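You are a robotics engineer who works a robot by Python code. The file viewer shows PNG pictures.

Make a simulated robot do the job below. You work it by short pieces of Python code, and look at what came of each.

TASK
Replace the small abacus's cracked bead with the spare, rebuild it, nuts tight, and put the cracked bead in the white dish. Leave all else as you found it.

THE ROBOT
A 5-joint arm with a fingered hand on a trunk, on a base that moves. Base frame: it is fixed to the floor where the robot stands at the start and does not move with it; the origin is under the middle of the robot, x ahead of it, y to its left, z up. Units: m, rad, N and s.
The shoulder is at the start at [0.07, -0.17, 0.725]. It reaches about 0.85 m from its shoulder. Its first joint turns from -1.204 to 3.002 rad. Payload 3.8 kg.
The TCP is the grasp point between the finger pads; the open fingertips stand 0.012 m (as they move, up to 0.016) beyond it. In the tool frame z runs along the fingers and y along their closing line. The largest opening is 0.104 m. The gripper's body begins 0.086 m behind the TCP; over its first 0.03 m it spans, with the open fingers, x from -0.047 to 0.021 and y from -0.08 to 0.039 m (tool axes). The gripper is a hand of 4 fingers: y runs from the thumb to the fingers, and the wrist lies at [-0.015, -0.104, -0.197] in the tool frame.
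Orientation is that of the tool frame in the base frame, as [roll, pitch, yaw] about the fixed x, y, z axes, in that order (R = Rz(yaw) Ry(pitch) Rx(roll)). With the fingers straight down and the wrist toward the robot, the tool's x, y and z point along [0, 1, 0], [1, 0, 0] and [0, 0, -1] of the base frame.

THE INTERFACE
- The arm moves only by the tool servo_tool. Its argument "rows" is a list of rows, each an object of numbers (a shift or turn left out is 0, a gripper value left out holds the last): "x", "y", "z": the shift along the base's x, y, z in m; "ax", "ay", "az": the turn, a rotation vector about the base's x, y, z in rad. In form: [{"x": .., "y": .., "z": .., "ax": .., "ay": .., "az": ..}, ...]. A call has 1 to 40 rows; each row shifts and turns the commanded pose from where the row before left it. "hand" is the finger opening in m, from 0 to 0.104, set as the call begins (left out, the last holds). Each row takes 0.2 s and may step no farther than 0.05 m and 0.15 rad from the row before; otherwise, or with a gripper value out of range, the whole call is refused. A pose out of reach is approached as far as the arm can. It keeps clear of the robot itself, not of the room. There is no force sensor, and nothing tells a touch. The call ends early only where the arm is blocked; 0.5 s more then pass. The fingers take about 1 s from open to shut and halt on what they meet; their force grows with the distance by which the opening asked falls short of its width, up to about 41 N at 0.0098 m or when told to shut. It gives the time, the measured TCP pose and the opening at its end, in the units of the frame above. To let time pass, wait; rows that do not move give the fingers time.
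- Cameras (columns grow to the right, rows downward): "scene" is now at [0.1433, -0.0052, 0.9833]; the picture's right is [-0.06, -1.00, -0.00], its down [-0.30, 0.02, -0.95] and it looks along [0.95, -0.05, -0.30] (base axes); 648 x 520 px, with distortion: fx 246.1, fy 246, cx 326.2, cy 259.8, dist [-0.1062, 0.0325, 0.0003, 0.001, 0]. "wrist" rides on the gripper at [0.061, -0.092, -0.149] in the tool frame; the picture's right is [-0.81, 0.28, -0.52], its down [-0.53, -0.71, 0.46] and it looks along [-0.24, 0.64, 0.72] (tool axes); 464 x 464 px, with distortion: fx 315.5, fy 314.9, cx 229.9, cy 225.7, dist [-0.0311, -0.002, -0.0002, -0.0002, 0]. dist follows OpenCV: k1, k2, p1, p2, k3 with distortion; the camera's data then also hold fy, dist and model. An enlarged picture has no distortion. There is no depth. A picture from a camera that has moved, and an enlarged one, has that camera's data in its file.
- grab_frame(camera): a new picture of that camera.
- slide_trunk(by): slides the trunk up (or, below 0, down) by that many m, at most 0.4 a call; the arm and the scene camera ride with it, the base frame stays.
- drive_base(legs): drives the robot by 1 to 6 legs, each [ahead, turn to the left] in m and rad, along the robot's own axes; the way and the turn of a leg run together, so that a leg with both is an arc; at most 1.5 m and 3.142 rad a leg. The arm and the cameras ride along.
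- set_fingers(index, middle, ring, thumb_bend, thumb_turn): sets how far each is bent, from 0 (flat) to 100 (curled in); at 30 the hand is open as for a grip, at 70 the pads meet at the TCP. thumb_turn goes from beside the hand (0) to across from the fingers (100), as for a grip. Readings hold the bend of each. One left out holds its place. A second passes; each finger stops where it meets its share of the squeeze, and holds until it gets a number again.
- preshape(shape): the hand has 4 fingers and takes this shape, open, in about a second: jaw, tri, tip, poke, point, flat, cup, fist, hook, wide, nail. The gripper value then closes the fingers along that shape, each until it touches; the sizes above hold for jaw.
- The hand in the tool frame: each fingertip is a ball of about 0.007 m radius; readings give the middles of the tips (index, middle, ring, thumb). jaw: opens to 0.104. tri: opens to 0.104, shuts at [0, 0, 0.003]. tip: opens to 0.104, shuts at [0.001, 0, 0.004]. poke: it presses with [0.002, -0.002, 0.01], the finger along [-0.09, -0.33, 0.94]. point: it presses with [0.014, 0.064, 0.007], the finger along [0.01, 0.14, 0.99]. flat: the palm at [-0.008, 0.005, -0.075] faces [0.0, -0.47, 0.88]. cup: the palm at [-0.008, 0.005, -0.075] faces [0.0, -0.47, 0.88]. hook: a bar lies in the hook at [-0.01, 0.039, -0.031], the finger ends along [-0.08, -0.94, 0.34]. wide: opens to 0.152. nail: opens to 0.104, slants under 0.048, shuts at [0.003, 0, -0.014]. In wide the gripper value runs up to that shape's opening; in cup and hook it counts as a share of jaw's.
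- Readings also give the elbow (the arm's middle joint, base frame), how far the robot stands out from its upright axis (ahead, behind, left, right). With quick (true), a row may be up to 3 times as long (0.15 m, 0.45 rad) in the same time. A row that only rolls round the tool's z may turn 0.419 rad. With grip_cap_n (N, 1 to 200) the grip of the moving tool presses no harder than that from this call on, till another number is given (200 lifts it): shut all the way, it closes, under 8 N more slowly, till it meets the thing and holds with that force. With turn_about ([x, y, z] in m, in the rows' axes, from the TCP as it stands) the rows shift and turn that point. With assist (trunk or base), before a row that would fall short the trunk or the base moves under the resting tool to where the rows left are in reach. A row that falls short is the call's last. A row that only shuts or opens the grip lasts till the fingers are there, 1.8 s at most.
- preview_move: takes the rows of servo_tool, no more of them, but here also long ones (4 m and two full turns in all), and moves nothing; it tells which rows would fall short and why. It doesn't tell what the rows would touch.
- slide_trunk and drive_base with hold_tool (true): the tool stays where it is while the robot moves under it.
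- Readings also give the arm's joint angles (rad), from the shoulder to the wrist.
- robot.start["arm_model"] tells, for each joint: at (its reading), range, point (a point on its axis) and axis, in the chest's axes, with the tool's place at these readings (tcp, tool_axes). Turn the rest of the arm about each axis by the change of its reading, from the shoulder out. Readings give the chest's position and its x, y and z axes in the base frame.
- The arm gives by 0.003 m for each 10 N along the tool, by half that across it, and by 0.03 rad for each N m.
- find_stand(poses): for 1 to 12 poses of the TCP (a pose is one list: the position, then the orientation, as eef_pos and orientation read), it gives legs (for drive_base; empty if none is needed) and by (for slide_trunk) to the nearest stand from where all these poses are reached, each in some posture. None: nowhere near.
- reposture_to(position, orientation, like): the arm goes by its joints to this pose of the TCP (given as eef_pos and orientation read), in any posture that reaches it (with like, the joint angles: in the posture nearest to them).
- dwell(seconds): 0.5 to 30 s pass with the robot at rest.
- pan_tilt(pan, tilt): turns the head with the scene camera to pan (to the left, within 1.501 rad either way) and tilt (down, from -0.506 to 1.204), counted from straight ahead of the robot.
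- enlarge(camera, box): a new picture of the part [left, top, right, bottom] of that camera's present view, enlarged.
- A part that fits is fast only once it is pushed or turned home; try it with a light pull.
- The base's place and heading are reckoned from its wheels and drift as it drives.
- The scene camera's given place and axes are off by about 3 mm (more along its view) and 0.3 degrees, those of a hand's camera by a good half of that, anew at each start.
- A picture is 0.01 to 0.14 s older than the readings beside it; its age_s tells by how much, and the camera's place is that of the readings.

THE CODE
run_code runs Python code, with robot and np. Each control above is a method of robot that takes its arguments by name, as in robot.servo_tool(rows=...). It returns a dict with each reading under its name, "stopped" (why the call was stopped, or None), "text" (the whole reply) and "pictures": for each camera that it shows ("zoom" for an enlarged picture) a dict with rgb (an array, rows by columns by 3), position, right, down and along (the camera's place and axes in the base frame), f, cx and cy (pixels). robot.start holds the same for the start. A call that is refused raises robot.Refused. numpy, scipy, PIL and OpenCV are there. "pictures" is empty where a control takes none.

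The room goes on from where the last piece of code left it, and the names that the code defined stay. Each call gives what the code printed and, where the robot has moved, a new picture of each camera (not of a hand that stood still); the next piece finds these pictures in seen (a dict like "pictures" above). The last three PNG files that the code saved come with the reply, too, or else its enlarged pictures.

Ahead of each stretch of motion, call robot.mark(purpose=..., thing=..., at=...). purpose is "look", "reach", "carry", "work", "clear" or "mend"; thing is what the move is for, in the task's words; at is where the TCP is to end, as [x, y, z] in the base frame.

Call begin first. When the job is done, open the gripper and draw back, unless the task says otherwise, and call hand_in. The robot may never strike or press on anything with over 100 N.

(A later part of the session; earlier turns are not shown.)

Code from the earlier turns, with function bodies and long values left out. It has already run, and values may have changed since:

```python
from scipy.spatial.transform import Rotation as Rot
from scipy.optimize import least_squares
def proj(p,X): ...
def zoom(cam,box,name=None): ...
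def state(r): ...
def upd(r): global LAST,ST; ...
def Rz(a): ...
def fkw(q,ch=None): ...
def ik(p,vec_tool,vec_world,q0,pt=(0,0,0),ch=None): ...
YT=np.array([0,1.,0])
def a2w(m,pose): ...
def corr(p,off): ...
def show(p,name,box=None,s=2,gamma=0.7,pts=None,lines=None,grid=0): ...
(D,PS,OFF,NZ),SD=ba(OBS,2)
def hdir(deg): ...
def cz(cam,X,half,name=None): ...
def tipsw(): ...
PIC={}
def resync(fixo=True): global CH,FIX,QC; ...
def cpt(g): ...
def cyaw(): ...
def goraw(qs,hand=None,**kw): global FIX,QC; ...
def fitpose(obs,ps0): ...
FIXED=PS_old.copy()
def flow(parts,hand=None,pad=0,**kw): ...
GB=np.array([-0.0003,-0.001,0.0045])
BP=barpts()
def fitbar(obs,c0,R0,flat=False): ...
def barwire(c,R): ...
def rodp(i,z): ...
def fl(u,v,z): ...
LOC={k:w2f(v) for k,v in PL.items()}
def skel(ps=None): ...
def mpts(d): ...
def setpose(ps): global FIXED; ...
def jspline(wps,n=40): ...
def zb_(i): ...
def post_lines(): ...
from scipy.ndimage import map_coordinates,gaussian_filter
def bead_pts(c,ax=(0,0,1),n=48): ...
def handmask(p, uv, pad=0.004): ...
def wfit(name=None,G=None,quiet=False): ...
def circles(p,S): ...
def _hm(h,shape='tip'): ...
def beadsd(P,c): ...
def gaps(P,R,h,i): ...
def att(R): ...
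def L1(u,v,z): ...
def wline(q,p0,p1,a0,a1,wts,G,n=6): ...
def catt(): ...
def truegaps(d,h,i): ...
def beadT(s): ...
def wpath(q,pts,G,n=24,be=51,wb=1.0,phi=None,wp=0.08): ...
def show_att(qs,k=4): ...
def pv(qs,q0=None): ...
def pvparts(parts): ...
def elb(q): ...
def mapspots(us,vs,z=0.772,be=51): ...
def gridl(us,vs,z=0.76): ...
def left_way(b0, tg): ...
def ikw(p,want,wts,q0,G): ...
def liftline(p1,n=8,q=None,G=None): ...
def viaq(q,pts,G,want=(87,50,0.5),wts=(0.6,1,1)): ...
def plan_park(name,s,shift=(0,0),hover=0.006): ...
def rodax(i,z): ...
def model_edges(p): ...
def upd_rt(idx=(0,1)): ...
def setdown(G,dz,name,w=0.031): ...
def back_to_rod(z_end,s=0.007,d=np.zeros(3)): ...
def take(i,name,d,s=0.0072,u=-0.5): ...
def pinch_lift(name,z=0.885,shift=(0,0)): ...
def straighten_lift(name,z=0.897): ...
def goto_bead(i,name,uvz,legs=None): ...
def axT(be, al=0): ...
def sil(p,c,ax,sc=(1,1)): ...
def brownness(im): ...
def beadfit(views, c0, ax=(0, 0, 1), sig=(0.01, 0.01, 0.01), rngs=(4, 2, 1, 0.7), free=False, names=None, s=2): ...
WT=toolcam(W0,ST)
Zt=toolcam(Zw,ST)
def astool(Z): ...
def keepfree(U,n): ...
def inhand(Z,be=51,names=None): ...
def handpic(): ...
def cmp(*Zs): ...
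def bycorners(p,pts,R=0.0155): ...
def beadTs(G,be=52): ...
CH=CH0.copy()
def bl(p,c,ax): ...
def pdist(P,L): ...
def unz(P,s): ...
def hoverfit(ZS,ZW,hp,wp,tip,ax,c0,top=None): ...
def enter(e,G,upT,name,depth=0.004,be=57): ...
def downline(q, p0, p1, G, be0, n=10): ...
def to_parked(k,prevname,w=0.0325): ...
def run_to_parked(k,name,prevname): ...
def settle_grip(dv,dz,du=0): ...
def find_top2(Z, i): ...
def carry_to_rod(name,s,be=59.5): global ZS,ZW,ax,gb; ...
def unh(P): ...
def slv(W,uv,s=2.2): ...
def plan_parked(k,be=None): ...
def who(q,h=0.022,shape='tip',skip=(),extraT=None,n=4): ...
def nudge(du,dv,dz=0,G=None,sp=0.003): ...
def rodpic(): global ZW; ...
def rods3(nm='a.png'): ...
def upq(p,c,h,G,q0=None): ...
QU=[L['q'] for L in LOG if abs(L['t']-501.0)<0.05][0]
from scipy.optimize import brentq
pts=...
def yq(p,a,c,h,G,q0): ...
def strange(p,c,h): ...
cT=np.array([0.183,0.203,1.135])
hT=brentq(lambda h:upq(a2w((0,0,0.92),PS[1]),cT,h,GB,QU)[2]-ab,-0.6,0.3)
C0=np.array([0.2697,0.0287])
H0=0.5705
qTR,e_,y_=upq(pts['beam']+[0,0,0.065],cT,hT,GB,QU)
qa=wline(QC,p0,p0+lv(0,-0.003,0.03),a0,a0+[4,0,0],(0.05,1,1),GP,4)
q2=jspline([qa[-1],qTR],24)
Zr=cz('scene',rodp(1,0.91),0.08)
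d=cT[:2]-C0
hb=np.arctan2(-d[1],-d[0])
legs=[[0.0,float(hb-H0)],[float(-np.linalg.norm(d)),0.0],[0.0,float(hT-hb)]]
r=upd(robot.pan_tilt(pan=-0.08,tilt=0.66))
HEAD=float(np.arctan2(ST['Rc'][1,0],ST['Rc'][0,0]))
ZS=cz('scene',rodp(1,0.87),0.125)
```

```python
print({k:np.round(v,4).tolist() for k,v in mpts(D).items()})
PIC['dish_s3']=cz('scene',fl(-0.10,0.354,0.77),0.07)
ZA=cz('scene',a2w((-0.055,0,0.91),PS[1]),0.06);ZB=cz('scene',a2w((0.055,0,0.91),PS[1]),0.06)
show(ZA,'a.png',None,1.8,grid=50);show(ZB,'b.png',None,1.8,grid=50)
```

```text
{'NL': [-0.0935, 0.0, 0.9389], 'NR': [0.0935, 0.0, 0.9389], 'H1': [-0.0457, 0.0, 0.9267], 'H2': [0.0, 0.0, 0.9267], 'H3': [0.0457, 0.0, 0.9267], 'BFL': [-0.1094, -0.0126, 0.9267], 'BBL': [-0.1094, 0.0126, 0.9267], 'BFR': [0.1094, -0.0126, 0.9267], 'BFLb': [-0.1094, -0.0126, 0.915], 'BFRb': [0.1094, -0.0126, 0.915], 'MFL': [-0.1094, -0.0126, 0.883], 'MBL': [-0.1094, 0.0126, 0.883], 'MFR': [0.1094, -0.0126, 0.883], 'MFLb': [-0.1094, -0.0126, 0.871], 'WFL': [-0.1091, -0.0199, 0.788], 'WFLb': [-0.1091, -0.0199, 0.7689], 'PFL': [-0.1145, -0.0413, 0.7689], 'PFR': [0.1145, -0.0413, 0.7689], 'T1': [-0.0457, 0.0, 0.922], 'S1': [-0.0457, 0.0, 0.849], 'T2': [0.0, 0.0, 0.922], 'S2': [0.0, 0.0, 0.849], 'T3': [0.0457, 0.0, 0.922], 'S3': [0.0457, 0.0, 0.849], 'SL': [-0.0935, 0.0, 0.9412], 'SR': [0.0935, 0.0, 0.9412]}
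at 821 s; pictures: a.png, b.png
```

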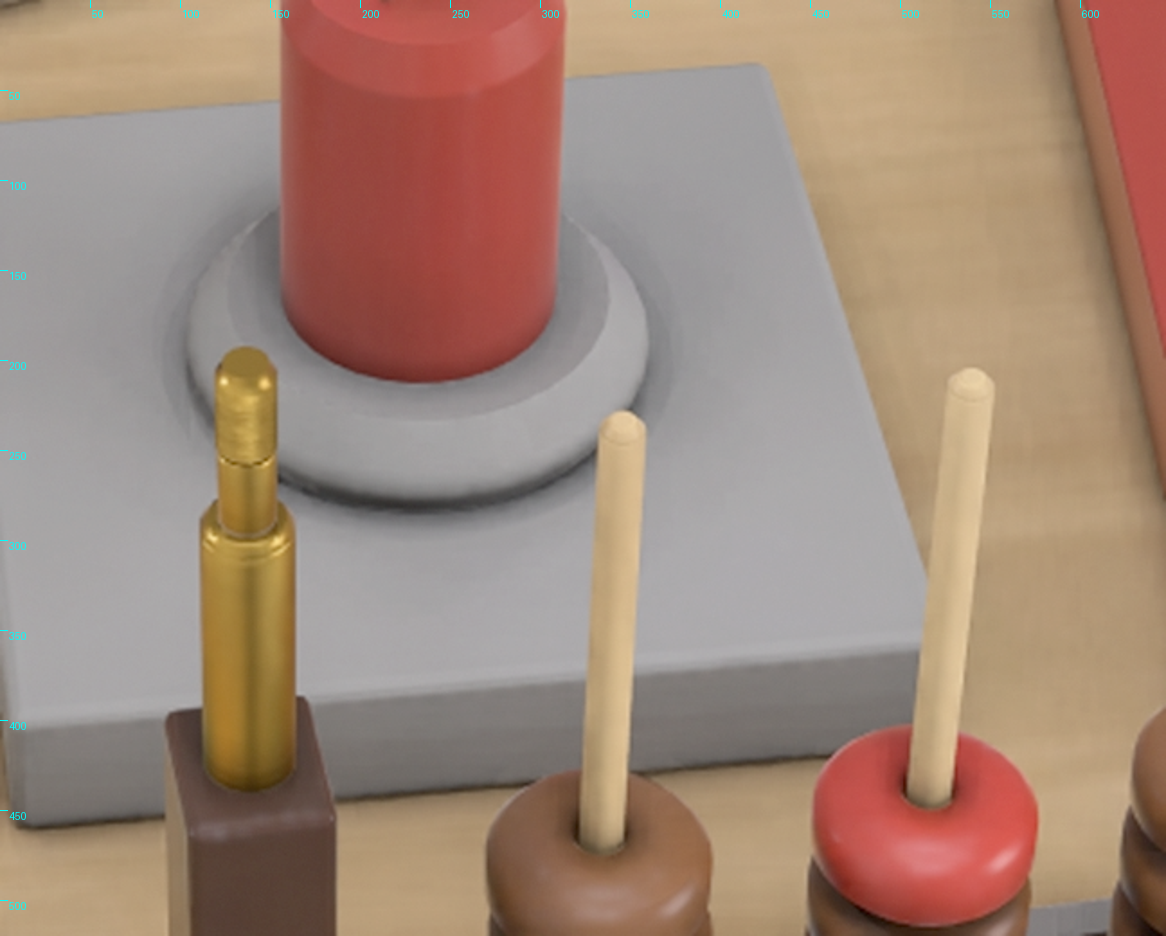

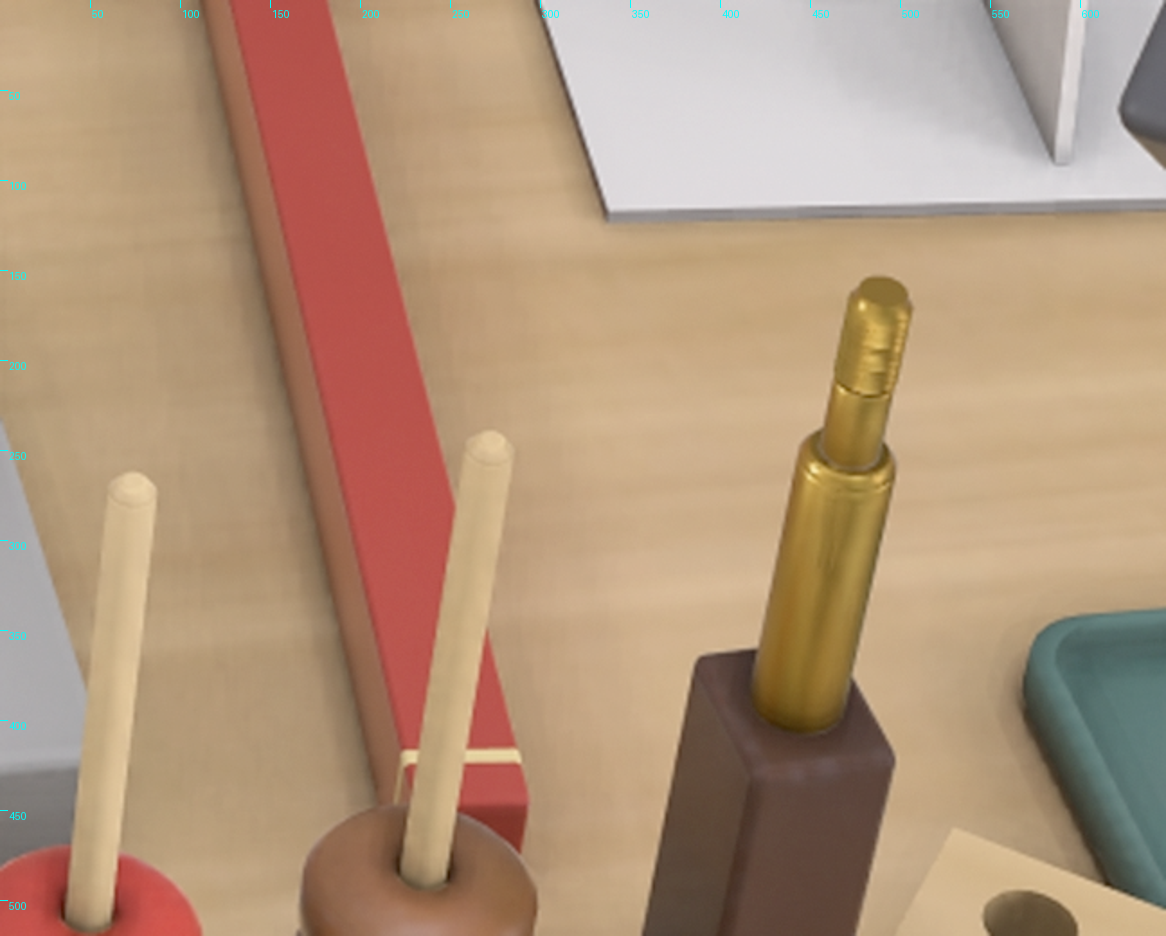

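```python
u18=lambda x,y:(np.array([x,y])+.5)/1.8-.5
obs=[(ZA,dict(SL=u18(246,362),T1=u18(623,427),T2=u18(971,384)),1),(ZB,dict(T2=u18(133,488),T3=u18(490,447),SR=u18(883,292)),1),(ZS,dict(WFL=u18(172,797)),0.3)]
ps,res=fitpose(obs,PS[1]);print(ps,res,np.degrees(ps[2]))
setpose(ps);print(FIXED)
ZS=cz('scene',rodp(1,0.87),0.125);show(ZS,'a.png',None,1.8,lines=[proj(ZS,l) for l in skel()],grid=50)
ZW=corr(zoom('wrist',(20,170,330,430)),OFF['w']);show(ZW,'b.png',None,2.4,grid=50)
ZB2=cz('scene',fl(0.18,0.0,0.79),0.06);show(ZB2,'c.png',None,1.6,grid=50)
```

```text
[ 0.7537 -0.063  -0.1342] [ 0.2 -0.7 -0.2  0.1  0.1  0.4 -0.1  0.4  0.   0.3 -0.  -0.6  0.1  0.1] -7.687009342240111
[ 0.759  -0.0618 -0.1792]
at 821 s; pictures: a.png, b.png, c.png
```

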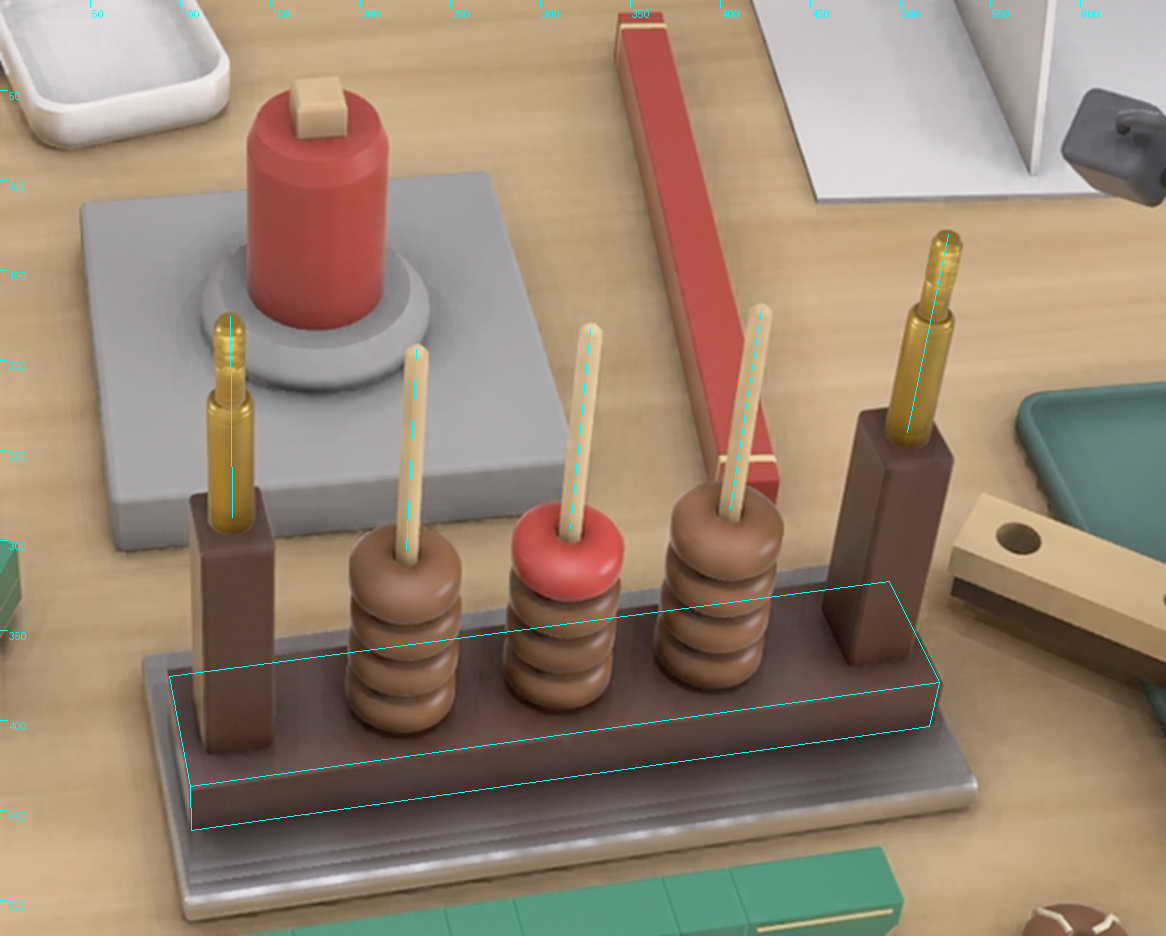

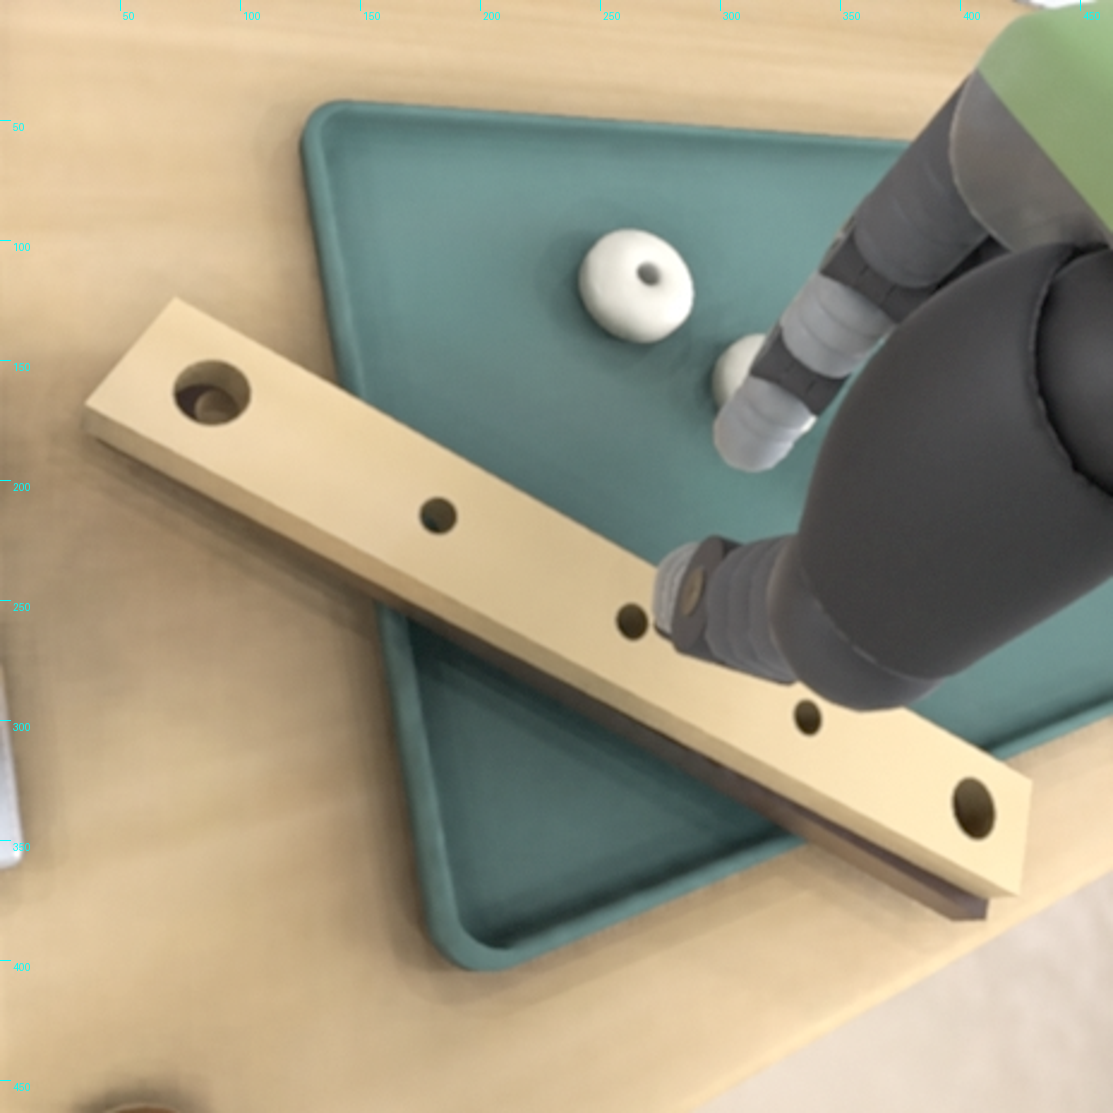

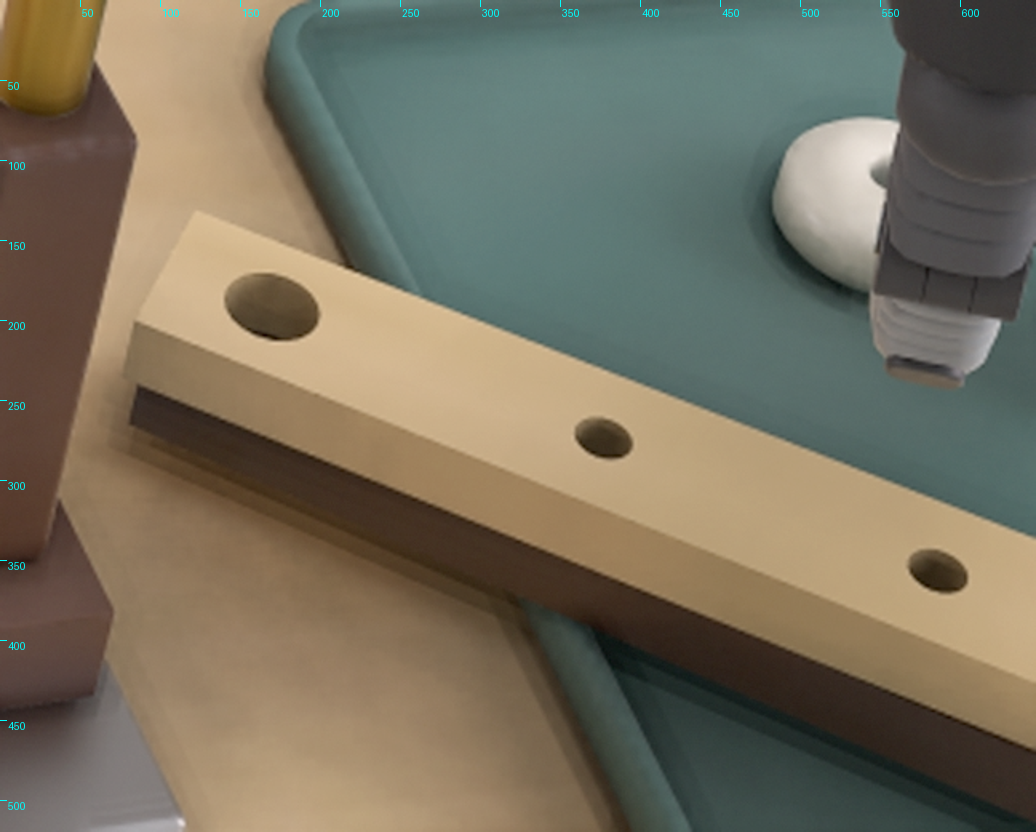

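```python
obs=[(ZW,2.4,dict(BL=(177,296),FL=(85,404),HL=(212,393),H1=(438,515),H2=(632,622),H3=(808,717),HR=(974,808),BR=(1032,781),FR=(1018,895))),(ZB2,1.6,dict(BL=(196,211),FL=(135,321),FLb=(123,377),HL=(272,306),H1=(604,438),H2=(938,571)))]
cB,RB=fitbar(obs,fl(*LOC['beam']),Rz(np.radians(-50)))
for nm,w_ in (('HL',96),('H1',58),('H2',59.5)):
    X=cB+RB@BP[nm];print(nm,w_/1.6/ZB2['f']*((X-ZB2['position'])@ZB2['along'])*1000)
X=a2w((-D['Ls'],0,0.9),PS[1]);print('sleeve',93/1.8/ZA['f']*((X-ZA['position'])@ZA['along'])*1000,'stud',60/1.8/ZA['f']*((a2w((-D['Ls'],0,0.935),PS[1])-ZA['position'])@ZA['along'])*1000,'rod',47/1.8/ZA['f']*((rodp(0,0.9)-ZA['position'])@ZA['along'])*1000)
ab=np.degrees(PS[1][2])
print([round(upq(a2w((0,0,z),PS[1]),CH,HEAD,GB,QU)[2],2) for z in (0.96,0.92,0.877)],ab,upq(cB,CH,HEAD,GB,QU)[2])
hN=brentq(lambda h:upq(a2w((0,0,0.92),PS[1]),CH,h,GB,QU)[2]-ab,-0.6,0.3);print(hN,hN-HEAD,upq(cB,CH,hN,GB,QU)[2])
```

```text
bar c [ 0.6856 -0.2768  0.79  ] rpy deg [ -0.44  -1.47 -49.45] res [-1.8 -0.3 -1.2 -1.  -1.1 -0.8 -1.1 -0.5 -0.9 -0.6 -0.7 -0.2 -0.2  0.   0.4  0.3  0.   0.   1.1  0.3  1.2  0.3  1.2  0.2  1.2  0.5  1.2  0.2  1.4
 -0. ]
HL 13.80962203343077
H1 8.125310484097405
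H2 8.121352331524772
sleeve 11.896177947882764 stud 7.4289092707579725 rod 6.069990049879288
[np.float64(-8.69), np.float64(-8.64), np.float64(-8.66)] -7.687009342240111 -50.39478850656789
-0.23708826093160618 -0.016000638443491783 -49.07745406252862
at 821 s; pictures: none, as the robot has not moved
```

```python
robot.mark(purpose='reach',thing='beam',at=[float(v) for v in cB+[0,0,0.005]])
r=upd(robot.preshape(shape='tri'));print(r['time'],r['fingertips']);resync()
def yline(q,p0,p1,a0,a1,G,n=8):
    out=[]
    for s in np.linspace(0,1,n+1)[1:]:
        q,e=ik(np.array(p0)*(1-s)+np.array(p1)*s,YT,hdir(a0+(a1-a0)*s),q,G);assert e<3e-4,(e,q);out.append(q)
    return out
tg=np.r_[cB[:2],0.7895]
q1=yline(QC,cpt(GB),tg+[0,0,0.03],cyaw(),-49.4,GB,5);q2=yline(q1[-1],tg+[0,0,0.03],tg,-49.4,-49.4,GB,4)
print(fkw(q2[-1])[1][:,2],who(q2[-1],0.029,'tri',skip=('bars',)))
flow([(q1,0.014),(q2,0.008)],hand=0.043,pad=1,grip_cap_n=3)
def barpics(c,R,hs=0.125):
    global ZS,ZW
    ZW=corr(zoom('wrist',(0,130,400,464)),OFF['w']);ZS=cz('scene',c,hs);T=tipsw()
    show(ZW,'b.png',None,2.4,grid=50,lines=[proj(ZW,np.array(l)) for l in barwire(c,R)],pts=proj(ZW,np.array([c+R@BP[k] for k in ('HL','H1','H2','H3','HR')])))
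    show(ZS,'a.png',None,1.8,grid=50,lines=[proj(ZS,np.array(l)) for l in barwire(c,R)],pts=proj(ZS,np.array([T[0],T[1],T[3]])))
barpics(cB,RB)
```

```text
821.9 [[0.0079, 0.0543, 0.0048], [-0.0088, 0.0535, 0.0041], [-0.0249, -0.0072, -0.0553], [0.0003, -0.0578, 0.0012]]
resync cmd-read mm [ 1.8  0.1 -1. ] CH [0.1764 0.204  1.1378] fix None
[-0.0084 -0.0072 -0.9999] [(21.6, 'middle', 'table'), (21.9, 'index', 'table'), (23.8, 'thumb', 'table'), (26.2, 'thumb', 'rim')]
t 833.5 n 8 stop None p [ 0.6871 -0.2779  0.7941] err [ 0.6 -0.5  0.1] bend [53.0, 53.0, 95.0, 54.0, 100.0] tip [0.0099, 0.0291, 0.005]
at 834 s; pictures: scene, wrist, b.png, a.png
```

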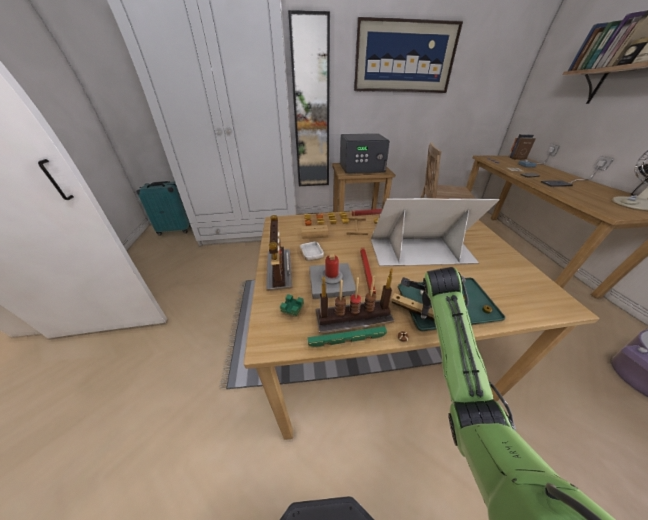

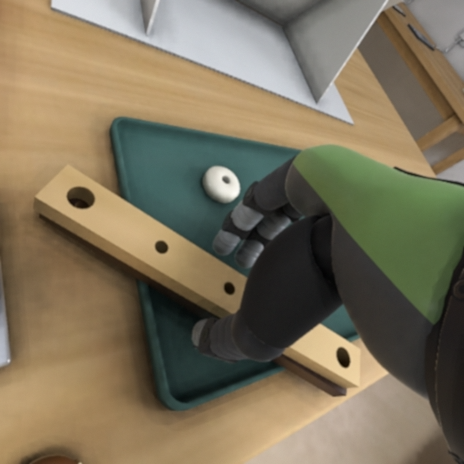

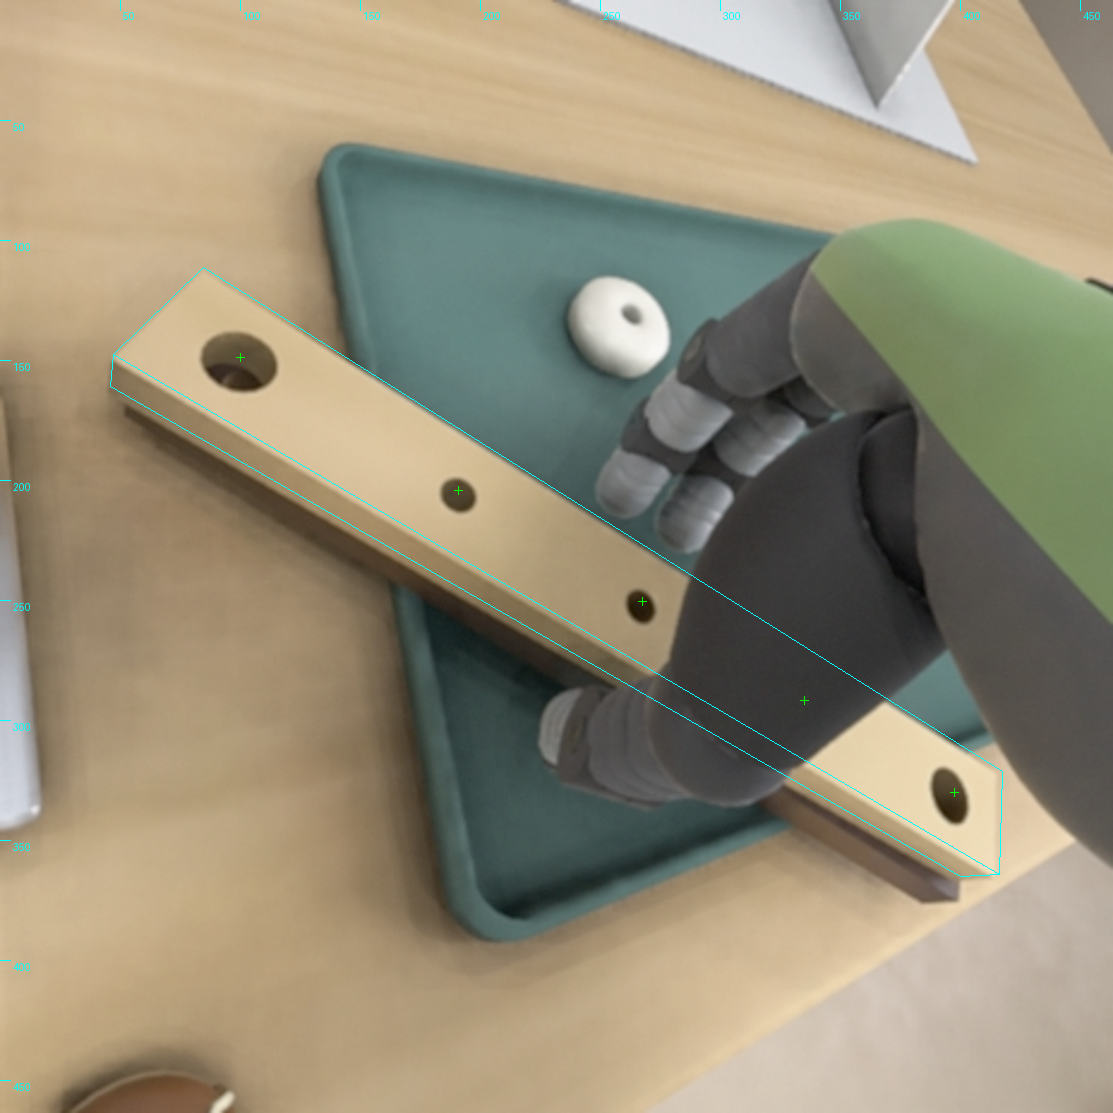

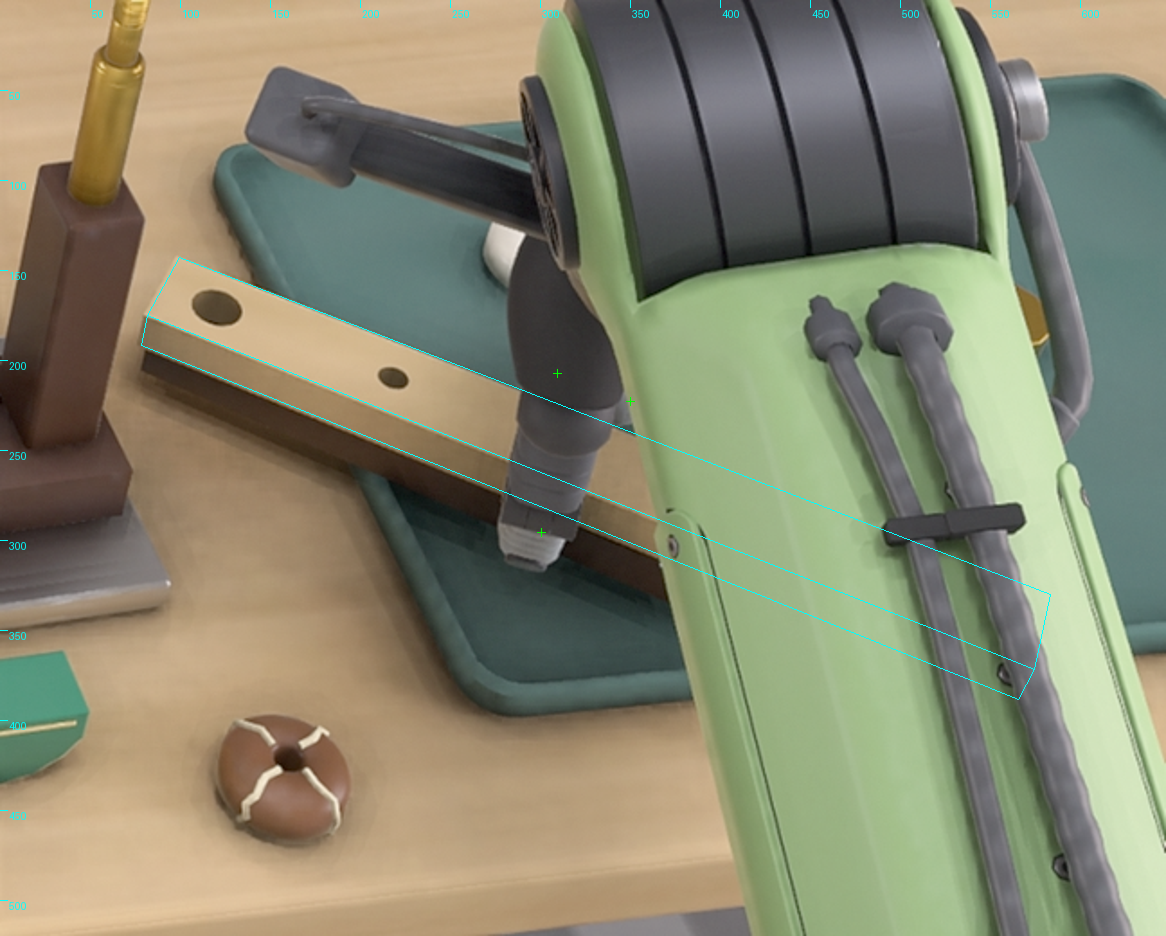

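```python
def barmodel(rH=0.0068,rh=0.004,t=0.0059,front_bottom=True):
    # points, outward normals (away from the top face's material), tangents, in the bar frame
    L,W=D['Lb'],D['Wb'];X=[];N=[];K=[]
    for y in np.linspace(-L+0.003,L-0.003,60):
        X+=[(W,y,t),(-W,y,t)];N+=[(1,0,0),(-1,0,0)];K+=['back','front']
        if front_bottom: X.append((-W,y,-t));N.append((0,0,-1));K.append('bottom')
    for x in np.linspace(-W+0.002,W-0.002,10): X+=[(x,L,t),(x,-L,t)];N+=[(0,1,0),(0,-1,0)];K+=['endL','endR']
    for k,r in (('HL',rH),('H1',rh),('H2',rh),('H3',rh),('HR',rH)):
        for a in np.arange(0,360,15):
            d=np.array([np.cos(np.radians(a)),np.sin(np.radians(a)),0]);X.append(BP[k]+r*d);N.append(-d);K.append(k)
    X=np.array(X);N=np.array(N,float);T=np.array([(0,1,0) if k=='bottom' else np.cross(n,(0,0,1)) for n,k in zip(N,K)],float)
    return X,N,T,np.array(K)
def is_tan(c): s=c.sum(-1)+1e-6;return (c[...,0]/s>0.365)&(c[...,2]/s<0.295)&(c[...,1]/s>0.315)&(c[...,0]>c[...,1])
def is_dark(c): s=c.sum(-1)+1e-6;return (c[...,0]/s>0.365)&(c[...,1]/s<0.335)&(c[...,0]>1.12*c[...,1])&(c[...,0]<150)
def edgefit(views,c0,R0,inside=is_tan,model=None,rngs=(3,2,1.2,0.7,0.5),sig=(0.01,0.01,0.01,0.1,0.1,0.1),names=None,skip=(),s=2.2,quiet=False):
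    X,N,T,K=barmodel() if model is None else model;x=np.zeros(6);c0=np.array(c0,float);use=~np.isin(K,skip)
    ims=[gaussian_filter(p['rgb'].astype(float),(0.9,0.9,0)) for p in views]
    pose=lambda x:(c0+x[:3],Rot.from_rotvec(x[3:]).as_matrix()@R0)
    for rg in rngs:
        c,R=pose(x);obs=[]
        for p,im in zip(views,ims):
            W=c+X@R.T;U=proj(p,W);t=proj(p,W+1e-4*T@R.T)-U;t/=np.linalg.norm(t,axis=1)[:,None];n=np.c_[t[:,1],-t[:,0]];n*=np.sign((n*(proj(p,W+1e-4*N@R.T)-U)).sum(1))[:,None]
            pm=p['f']/((W-p['position'])@p['along'])/1000;ss=np.linspace(-rg,rg,41);Q=U[:,None]+(ss[None,:,None]*pm[:,None,None])*n[:,None]
            smp=lambda Q:np.stack([map_coordinates(im[...,k],[Q[...,1],Q[...,0]],order=1,mode='nearest') for k in range(3)],-1)
            g=np.linalg.norm(smp(Q+0.7*n[:,None])-smp(Q-0.7*n[:,None]),axis=-1)*inside(smp(Q-3.0*n[:,None]));k=g.argmax(1);ii=np.arange(len(k));gm=g[ii,k]
            ok=use&(gm>5)&(k>0)&(k<40)&(U>4).all(1)&(U<np.array(im.shape[1::-1])-5).all(1);obs.append((p,X[ok],Q[ii,k][ok],n[ok],pm[ok],K[ok]))
        def f(x,raw=False):
            c,R=pose(x);r=np.concatenate([((proj(p,c+Xo@R.T).reshape(-1,2)-Uo)*n).sum(1)/pm for p,Xo,Uo,n,pm,_ in obs if len(Xo)])
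            if raw: return r
            r=r/max(0.12,rg*0.2);return np.r_[np.sign(r)*np.sqrt(2*np.log1p(r*r/2)),x/np.array(sig)]
        x=least_squares(f,x,x_scale=[1e-3]*3+[0.01]*3).x
    c,R=pose(x);r=f(x,True);KK=np.concatenate([o[5] for o in obs])
    if not quiet: print('n',{k:(int((KK==k).sum()),round(float(np.median(r[KK==k])),2)) for k in sorted(set(KK))},'rms',np.sqrt(np.mean(r**2)).round(2))
    if names:
        for (p,Xo,Uo,n,pm,_),nm in zip(obs,names):
            if nm: show(p,nm,None,s,pts=Uo,lines=[proj(p,np.array(l)) for l in barwire(c,R)])
    return c,R
def bar_inhand(OB0=None,inside=is_tan,model=None,name='b.png',**kw):
    Z=astool(corr(zoom('wrist',(0,130,400,464)),OFF['w']))
    c,R=edgefit([Z],OB0['c'],OB0['R'],inside,model,names=[name],**kw)
    print('in hand c mm',(c*1000).round(1),'rot deg (about length, closing line, vertical)',Rot.from_matrix(RB0.T@R).as_euler('yxz',degrees=True).round(2));return dict(c=c,R=R)
RB0=np.array([[0,1,0],[1,0,0],[0,0,-1.]]).T
OB=dict(c=ST['R'].T@(cB-ST['p']),R=ST['R'].T@RB);print(OB,RB0)
OB=bar_inhand(OB)
```

```text
{'c': array([-0.0004, -0.0018,  0.0041]), 'R': array([[-0.0046,  1.    , -0.0022],
       [ 0.9996,  0.0045, -0.0282],
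       [-0.0282, -0.0023, -0.9996]])} [[ 0.  1.  0.]
 [ 1.  0.  0.]
 [ 0.  0. -1.]]
n {np.str_('H2'): (7, 0.04), np.str_('back'): (15, 0.01), np.str_('bottom'): (2, -0.0), np.str_('front'): (1, -0.1)} rms 0.21
in hand c mm [-4.5 -0.4 10.9] rot deg (about length, closing line, vertical) [ 2.07  0.97 -0.33]
at 834 s; pictures: b.png
```

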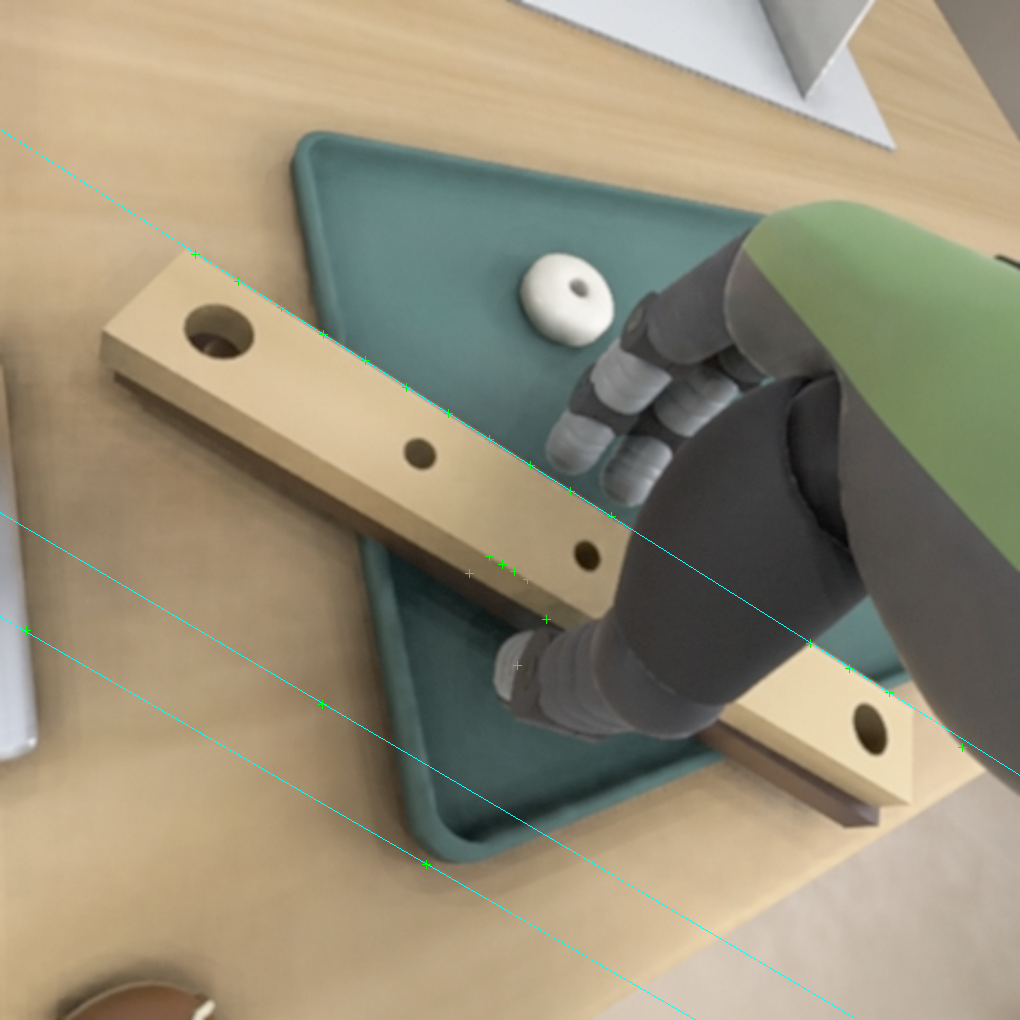

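```python
def toolpic(box):
    r=robot.enlarge(camera='wrist',box=list(box));Z=corr(r['pictures']['zoom'],OFF['w']);q=dict(Z)
    print([k for k in r if k not in('pictures','text')][:4]) if False else None
    S=state(r) if 'eef_pos' in r and 'joint angles' in r else ST
    q['position']=S['R'].T@(Z['position']-S['p'])
    for k in ('right','down','along'): q[k]=S['R'].T@Z[k]
    return q
BOXB=(0,130,400,464);ZtB=toolpic(BOXB);print(ZtB['position'],Zt['position'],WT['position'],ZtB['along'],ZtB['f'],ZtB['cx'],ZtB['cy'])
def bar_inhand(OB0,inside=is_tan,model=None,name='b.png',**kw):
    Z=dict(ZtB);Z['rgb']=zoom('wrist',BOXB)['rgb']
    c,R=edgefit([Z],OB0['c'],OB0['R'],inside,model,names=[name],**kw)
    print('in hand c mm',(c*1000).round(1),'rot deg (about length, closing line, vertical)',Rot.from_matrix(RB0.T@R).as_euler('yxz',degrees=True).round(2));return dict(c=c,R=R)
OB=bar_inhand(dict(c=ST['R'].T@(cB-ST['p']),R=ST['R'].T@RB))
```

```text
[ 0.0623 -0.094  -0.1497] [ 0.0607 -0.0914 -0.1485] [ 0.0607 -0.0914 -0.1485] [-0.2426  0.6441  0.7254] 352.8 267.6 182.5
n {np.str_('H1'): (15, 0.01), np.str_('H2'): (14, -0.11), np.str_('HL'): (14, -0.05), np.str_('HR'): (14, -0.14), np.str_('back'): (2, -0.56), np.str_('bottom'): (47, -0.01), np.str_('endL'): (10, -0.0), np.str_('endR'): (10, -0.03), np.str_('front'): (48, -0.0)} rms 0.15
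in hand c mm [-0.9 -3.1  4.9] rot deg (about length, closing line, vertical) [0.13 0.88 0.  ]
at 834 s; pictures: b.png
```

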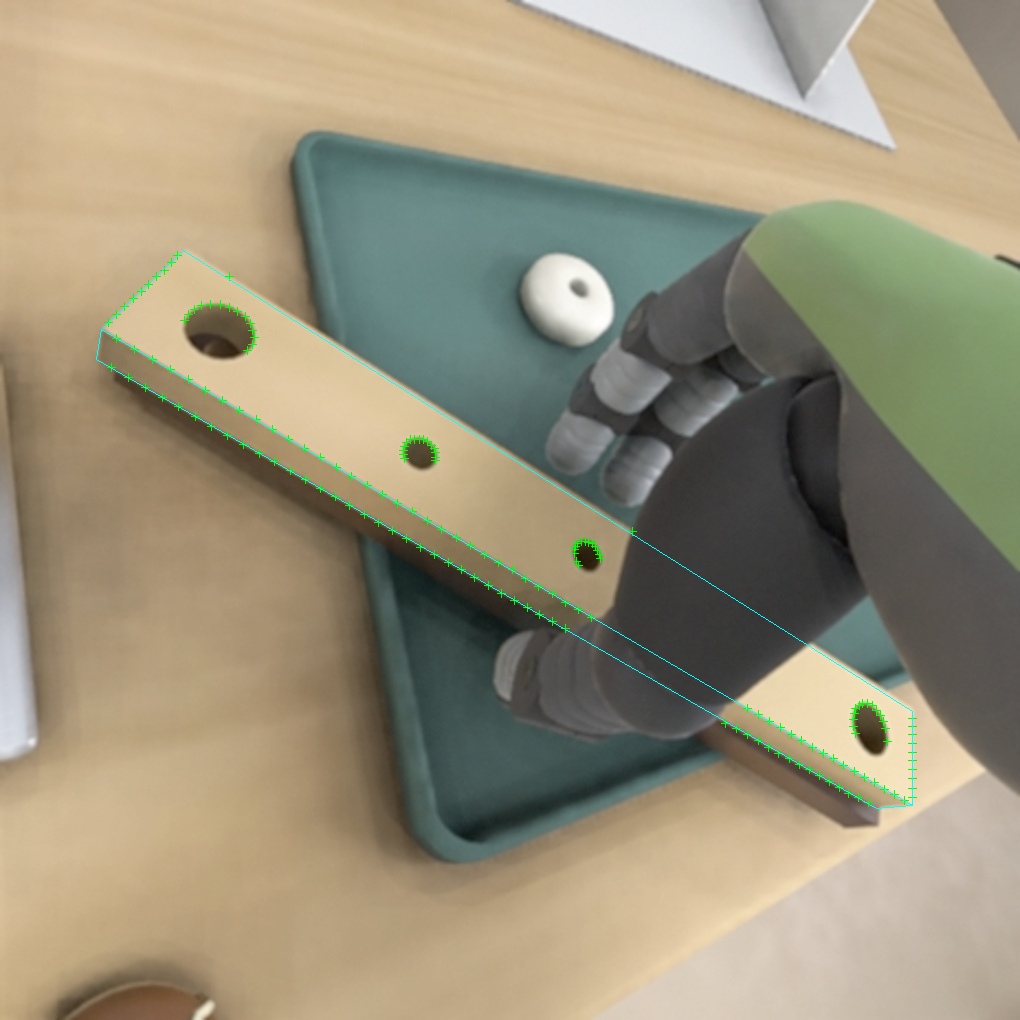

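```python
for k in ('position','right','down','along'): ZtB[k]=np.array(WT[k])
def barmodel(rH=0.0068,rh=0.004,t=0.006,W=0.012,L=None,front_bottom=True):
    L=D['Lb'] if L is None else L;X=[];N=[];K=[]
    for y in np.linspace(-L+0.003,L-0.003,60):
        X+=[(W,y,t),(-W,y,t)];N+=[(1,0,0),(-1,0,0)];K+=['back','front']
        if front_bottom: X.append((-W,y,-t));N.append((0,0,-1));K.append('bottom')
    for x in np.linspace(-W+0.002,W-0.002,10): X+=[(x,L,t),(x,-L,t)];N+=[(0,1,0),(0,-1,0)];K+=['endL','endR']
    for k,r in (('HL',rH),('H1',rh),('H2',rh),('H3',rh),('HR',rH)):
        for a in np.arange(0,360,15):
            d=np.array([np.cos(np.radians(a)),np.sin(np.radians(a)),0]);X.append(np.r_[BP[k][:2],t]+r*d);N.append(-d);K.append(k)
    X=np.array(X);N=np.array(N,float);T=np.array([(0,1,0) if k=='bottom' else np.cross(n,(0,0,1)) for n,k in zip(N,K)],float)
    return X,N,T,np.array([str(k) for k in K])
np.set_printoptions(legacy='1.25')
for W_ in (0.0122,0.012,0.0118):
    print(W_);OB=bar_inhand(dict(c=OB['c'],R=OB['R']),model=barmodel(W=W_))
OB=bar_inhand(OB)
```

```text
0.0122
n {'H1': (13, 0.1), 'H2': (13, 0.05), 'HL': (14, 0.12), 'HR': (12, 0.08), 'back': (1, 0.45), 'bottom': (47, -0.02), 'endL': (10, 0.05), 'endR': (10, -0.01), 'front': (48, -0.01)} rms 0.17
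in hand c mm [-1.9 -0.7  6.4] rot deg (about length, closing line, vertical) [-0.35  1.08  0.06]
0.012
n {'H1': (10, 0.14), 'H2': (9, 0.05), 'HL': (12, 0.14), 'HR': (10, 0.07), 'back': (1, 0.31), 'bottom': (47, -0.03), 'endL': (10, 0.03), 'endR': (10, -0.01), 'front': (48, 0.0)} rms 0.16
in hand c mm [-1.8 -0.9  6.4] rot deg (about length, closing line, vertical) [-0.27  1.05  0.05]
0.0118
n {'H1': (6, 0.01), 'H2': (8, 0.09), 'HL': (9, 0.16), 'HR': (9, 0.01), 'back': (2, 0.36), 'bottom': (47, -0.01), 'endL': (10, 0.01), 'endR': (10, 0.01), 'front': (48, 0.01)} rms 0.16
in hand c mm [-1.9 -1.1  6.4] rot deg (about length, closing line, vertical) [-0.28  1.04  0.04]
n {'H1': (10, 0.16), 'H2': (10, 0.12), 'HL': (12, 0.14), 'HR': (10, 0.07), 'back': (1, 0.3), 'bottom': (47, -0.01), 'endL': (10, 0.02), 'endR': (10, -0.0), 'front': (48, -0.0)} rms 0.17
in hand c mm [-1.8 -0.9  6.4] rot deg (about length, closing line, vertical) [-0.29  1.05  0.05]
at 834 s; pictures: b.png
```

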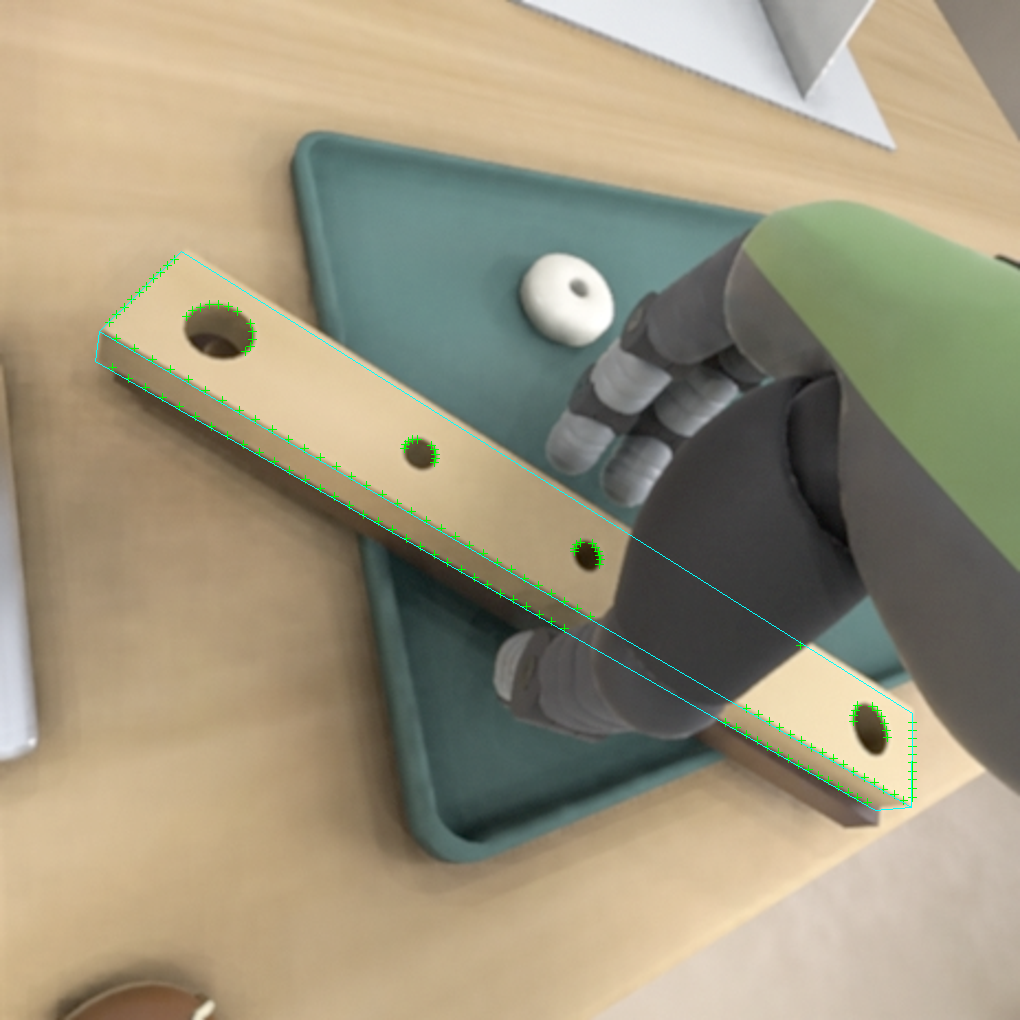

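```python
Z=dict(ZtB);Z['rgb']=zoom('wrist',BOXB)['rgb']
X,N,T,K=barmodel();U=proj(Z,OB['c']+X@OB['R'].T)
show(Z,'a.png',(30,100,230,240),5.5,pts=U)
print(Z['rgb'][160:175,150].tolist())
```

```text
[[208, 177, 129], [208, 177, 129], [207, 177, 129], [208, 177, 129], [208, 178, 129], [208, 178, 129], [207, 177, 129], [207, 177, 129], [209, 178, 130], [208, 178, 131], [208, 179, 131], [210, 181, 132], [211, 181, 132], [210, 180, 132], [210, 180, 133]]
at 834 s; pictures: a.png
```

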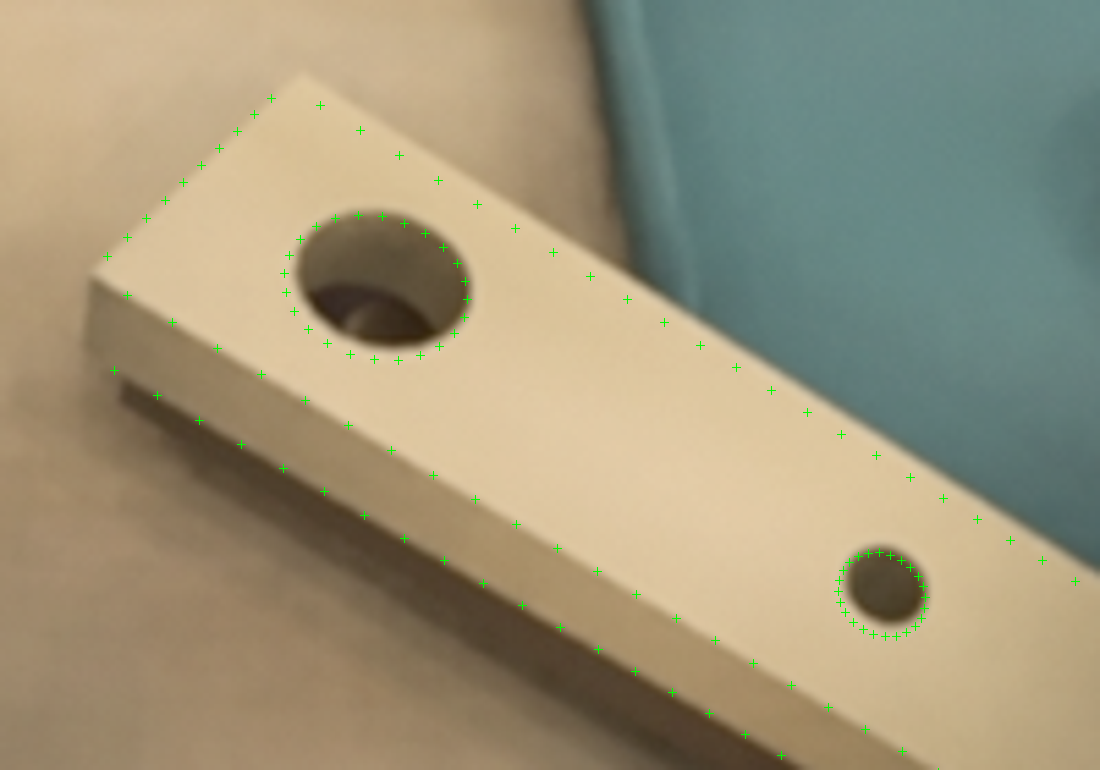

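```python
for W_,rH_,rh_ in ((0.013,0.0066,0.0039),(0.0131,0.0065,0.00375)):
    OB=bar_inhand(dict(c=OB['c'],R=OB['R']),model=barmodel(W=W_,rH=rH_,rh=rh_))
```

```text
n {'H1': (24, -0.21), 'H2': (24, -0.24), 'HL': (24, -0.09), 'HR': (24, -0.25), 'back': (44, -0.06), 'bottom': (47, 0.0), 'endL': (10, 0.01), 'endR': (10, 0.01), 'front': (48, -0.02)} rms 0.15
in hand c mm [-1.8  0.1  6.4] rot deg (about length, closing line, vertical) [-0.18  1.03  0.04]
n {'H1': (24, -0.05), 'H2': (24, -0.1), 'HL': (24, 0.0), 'HR': (24, -0.2), 'back': (44, 0.01), 'bottom': (47, 0.05), 'endL': (10, -0.03), 'endR': (10, -0.04), 'front': (48, 0.0)} rms 0.1
in hand c mm [-1.8  0.2  6.6] rot deg (about length, closing line, vertical) [ 0.14  0.93 -0.01]
at 834 s; pictures: b.png
```

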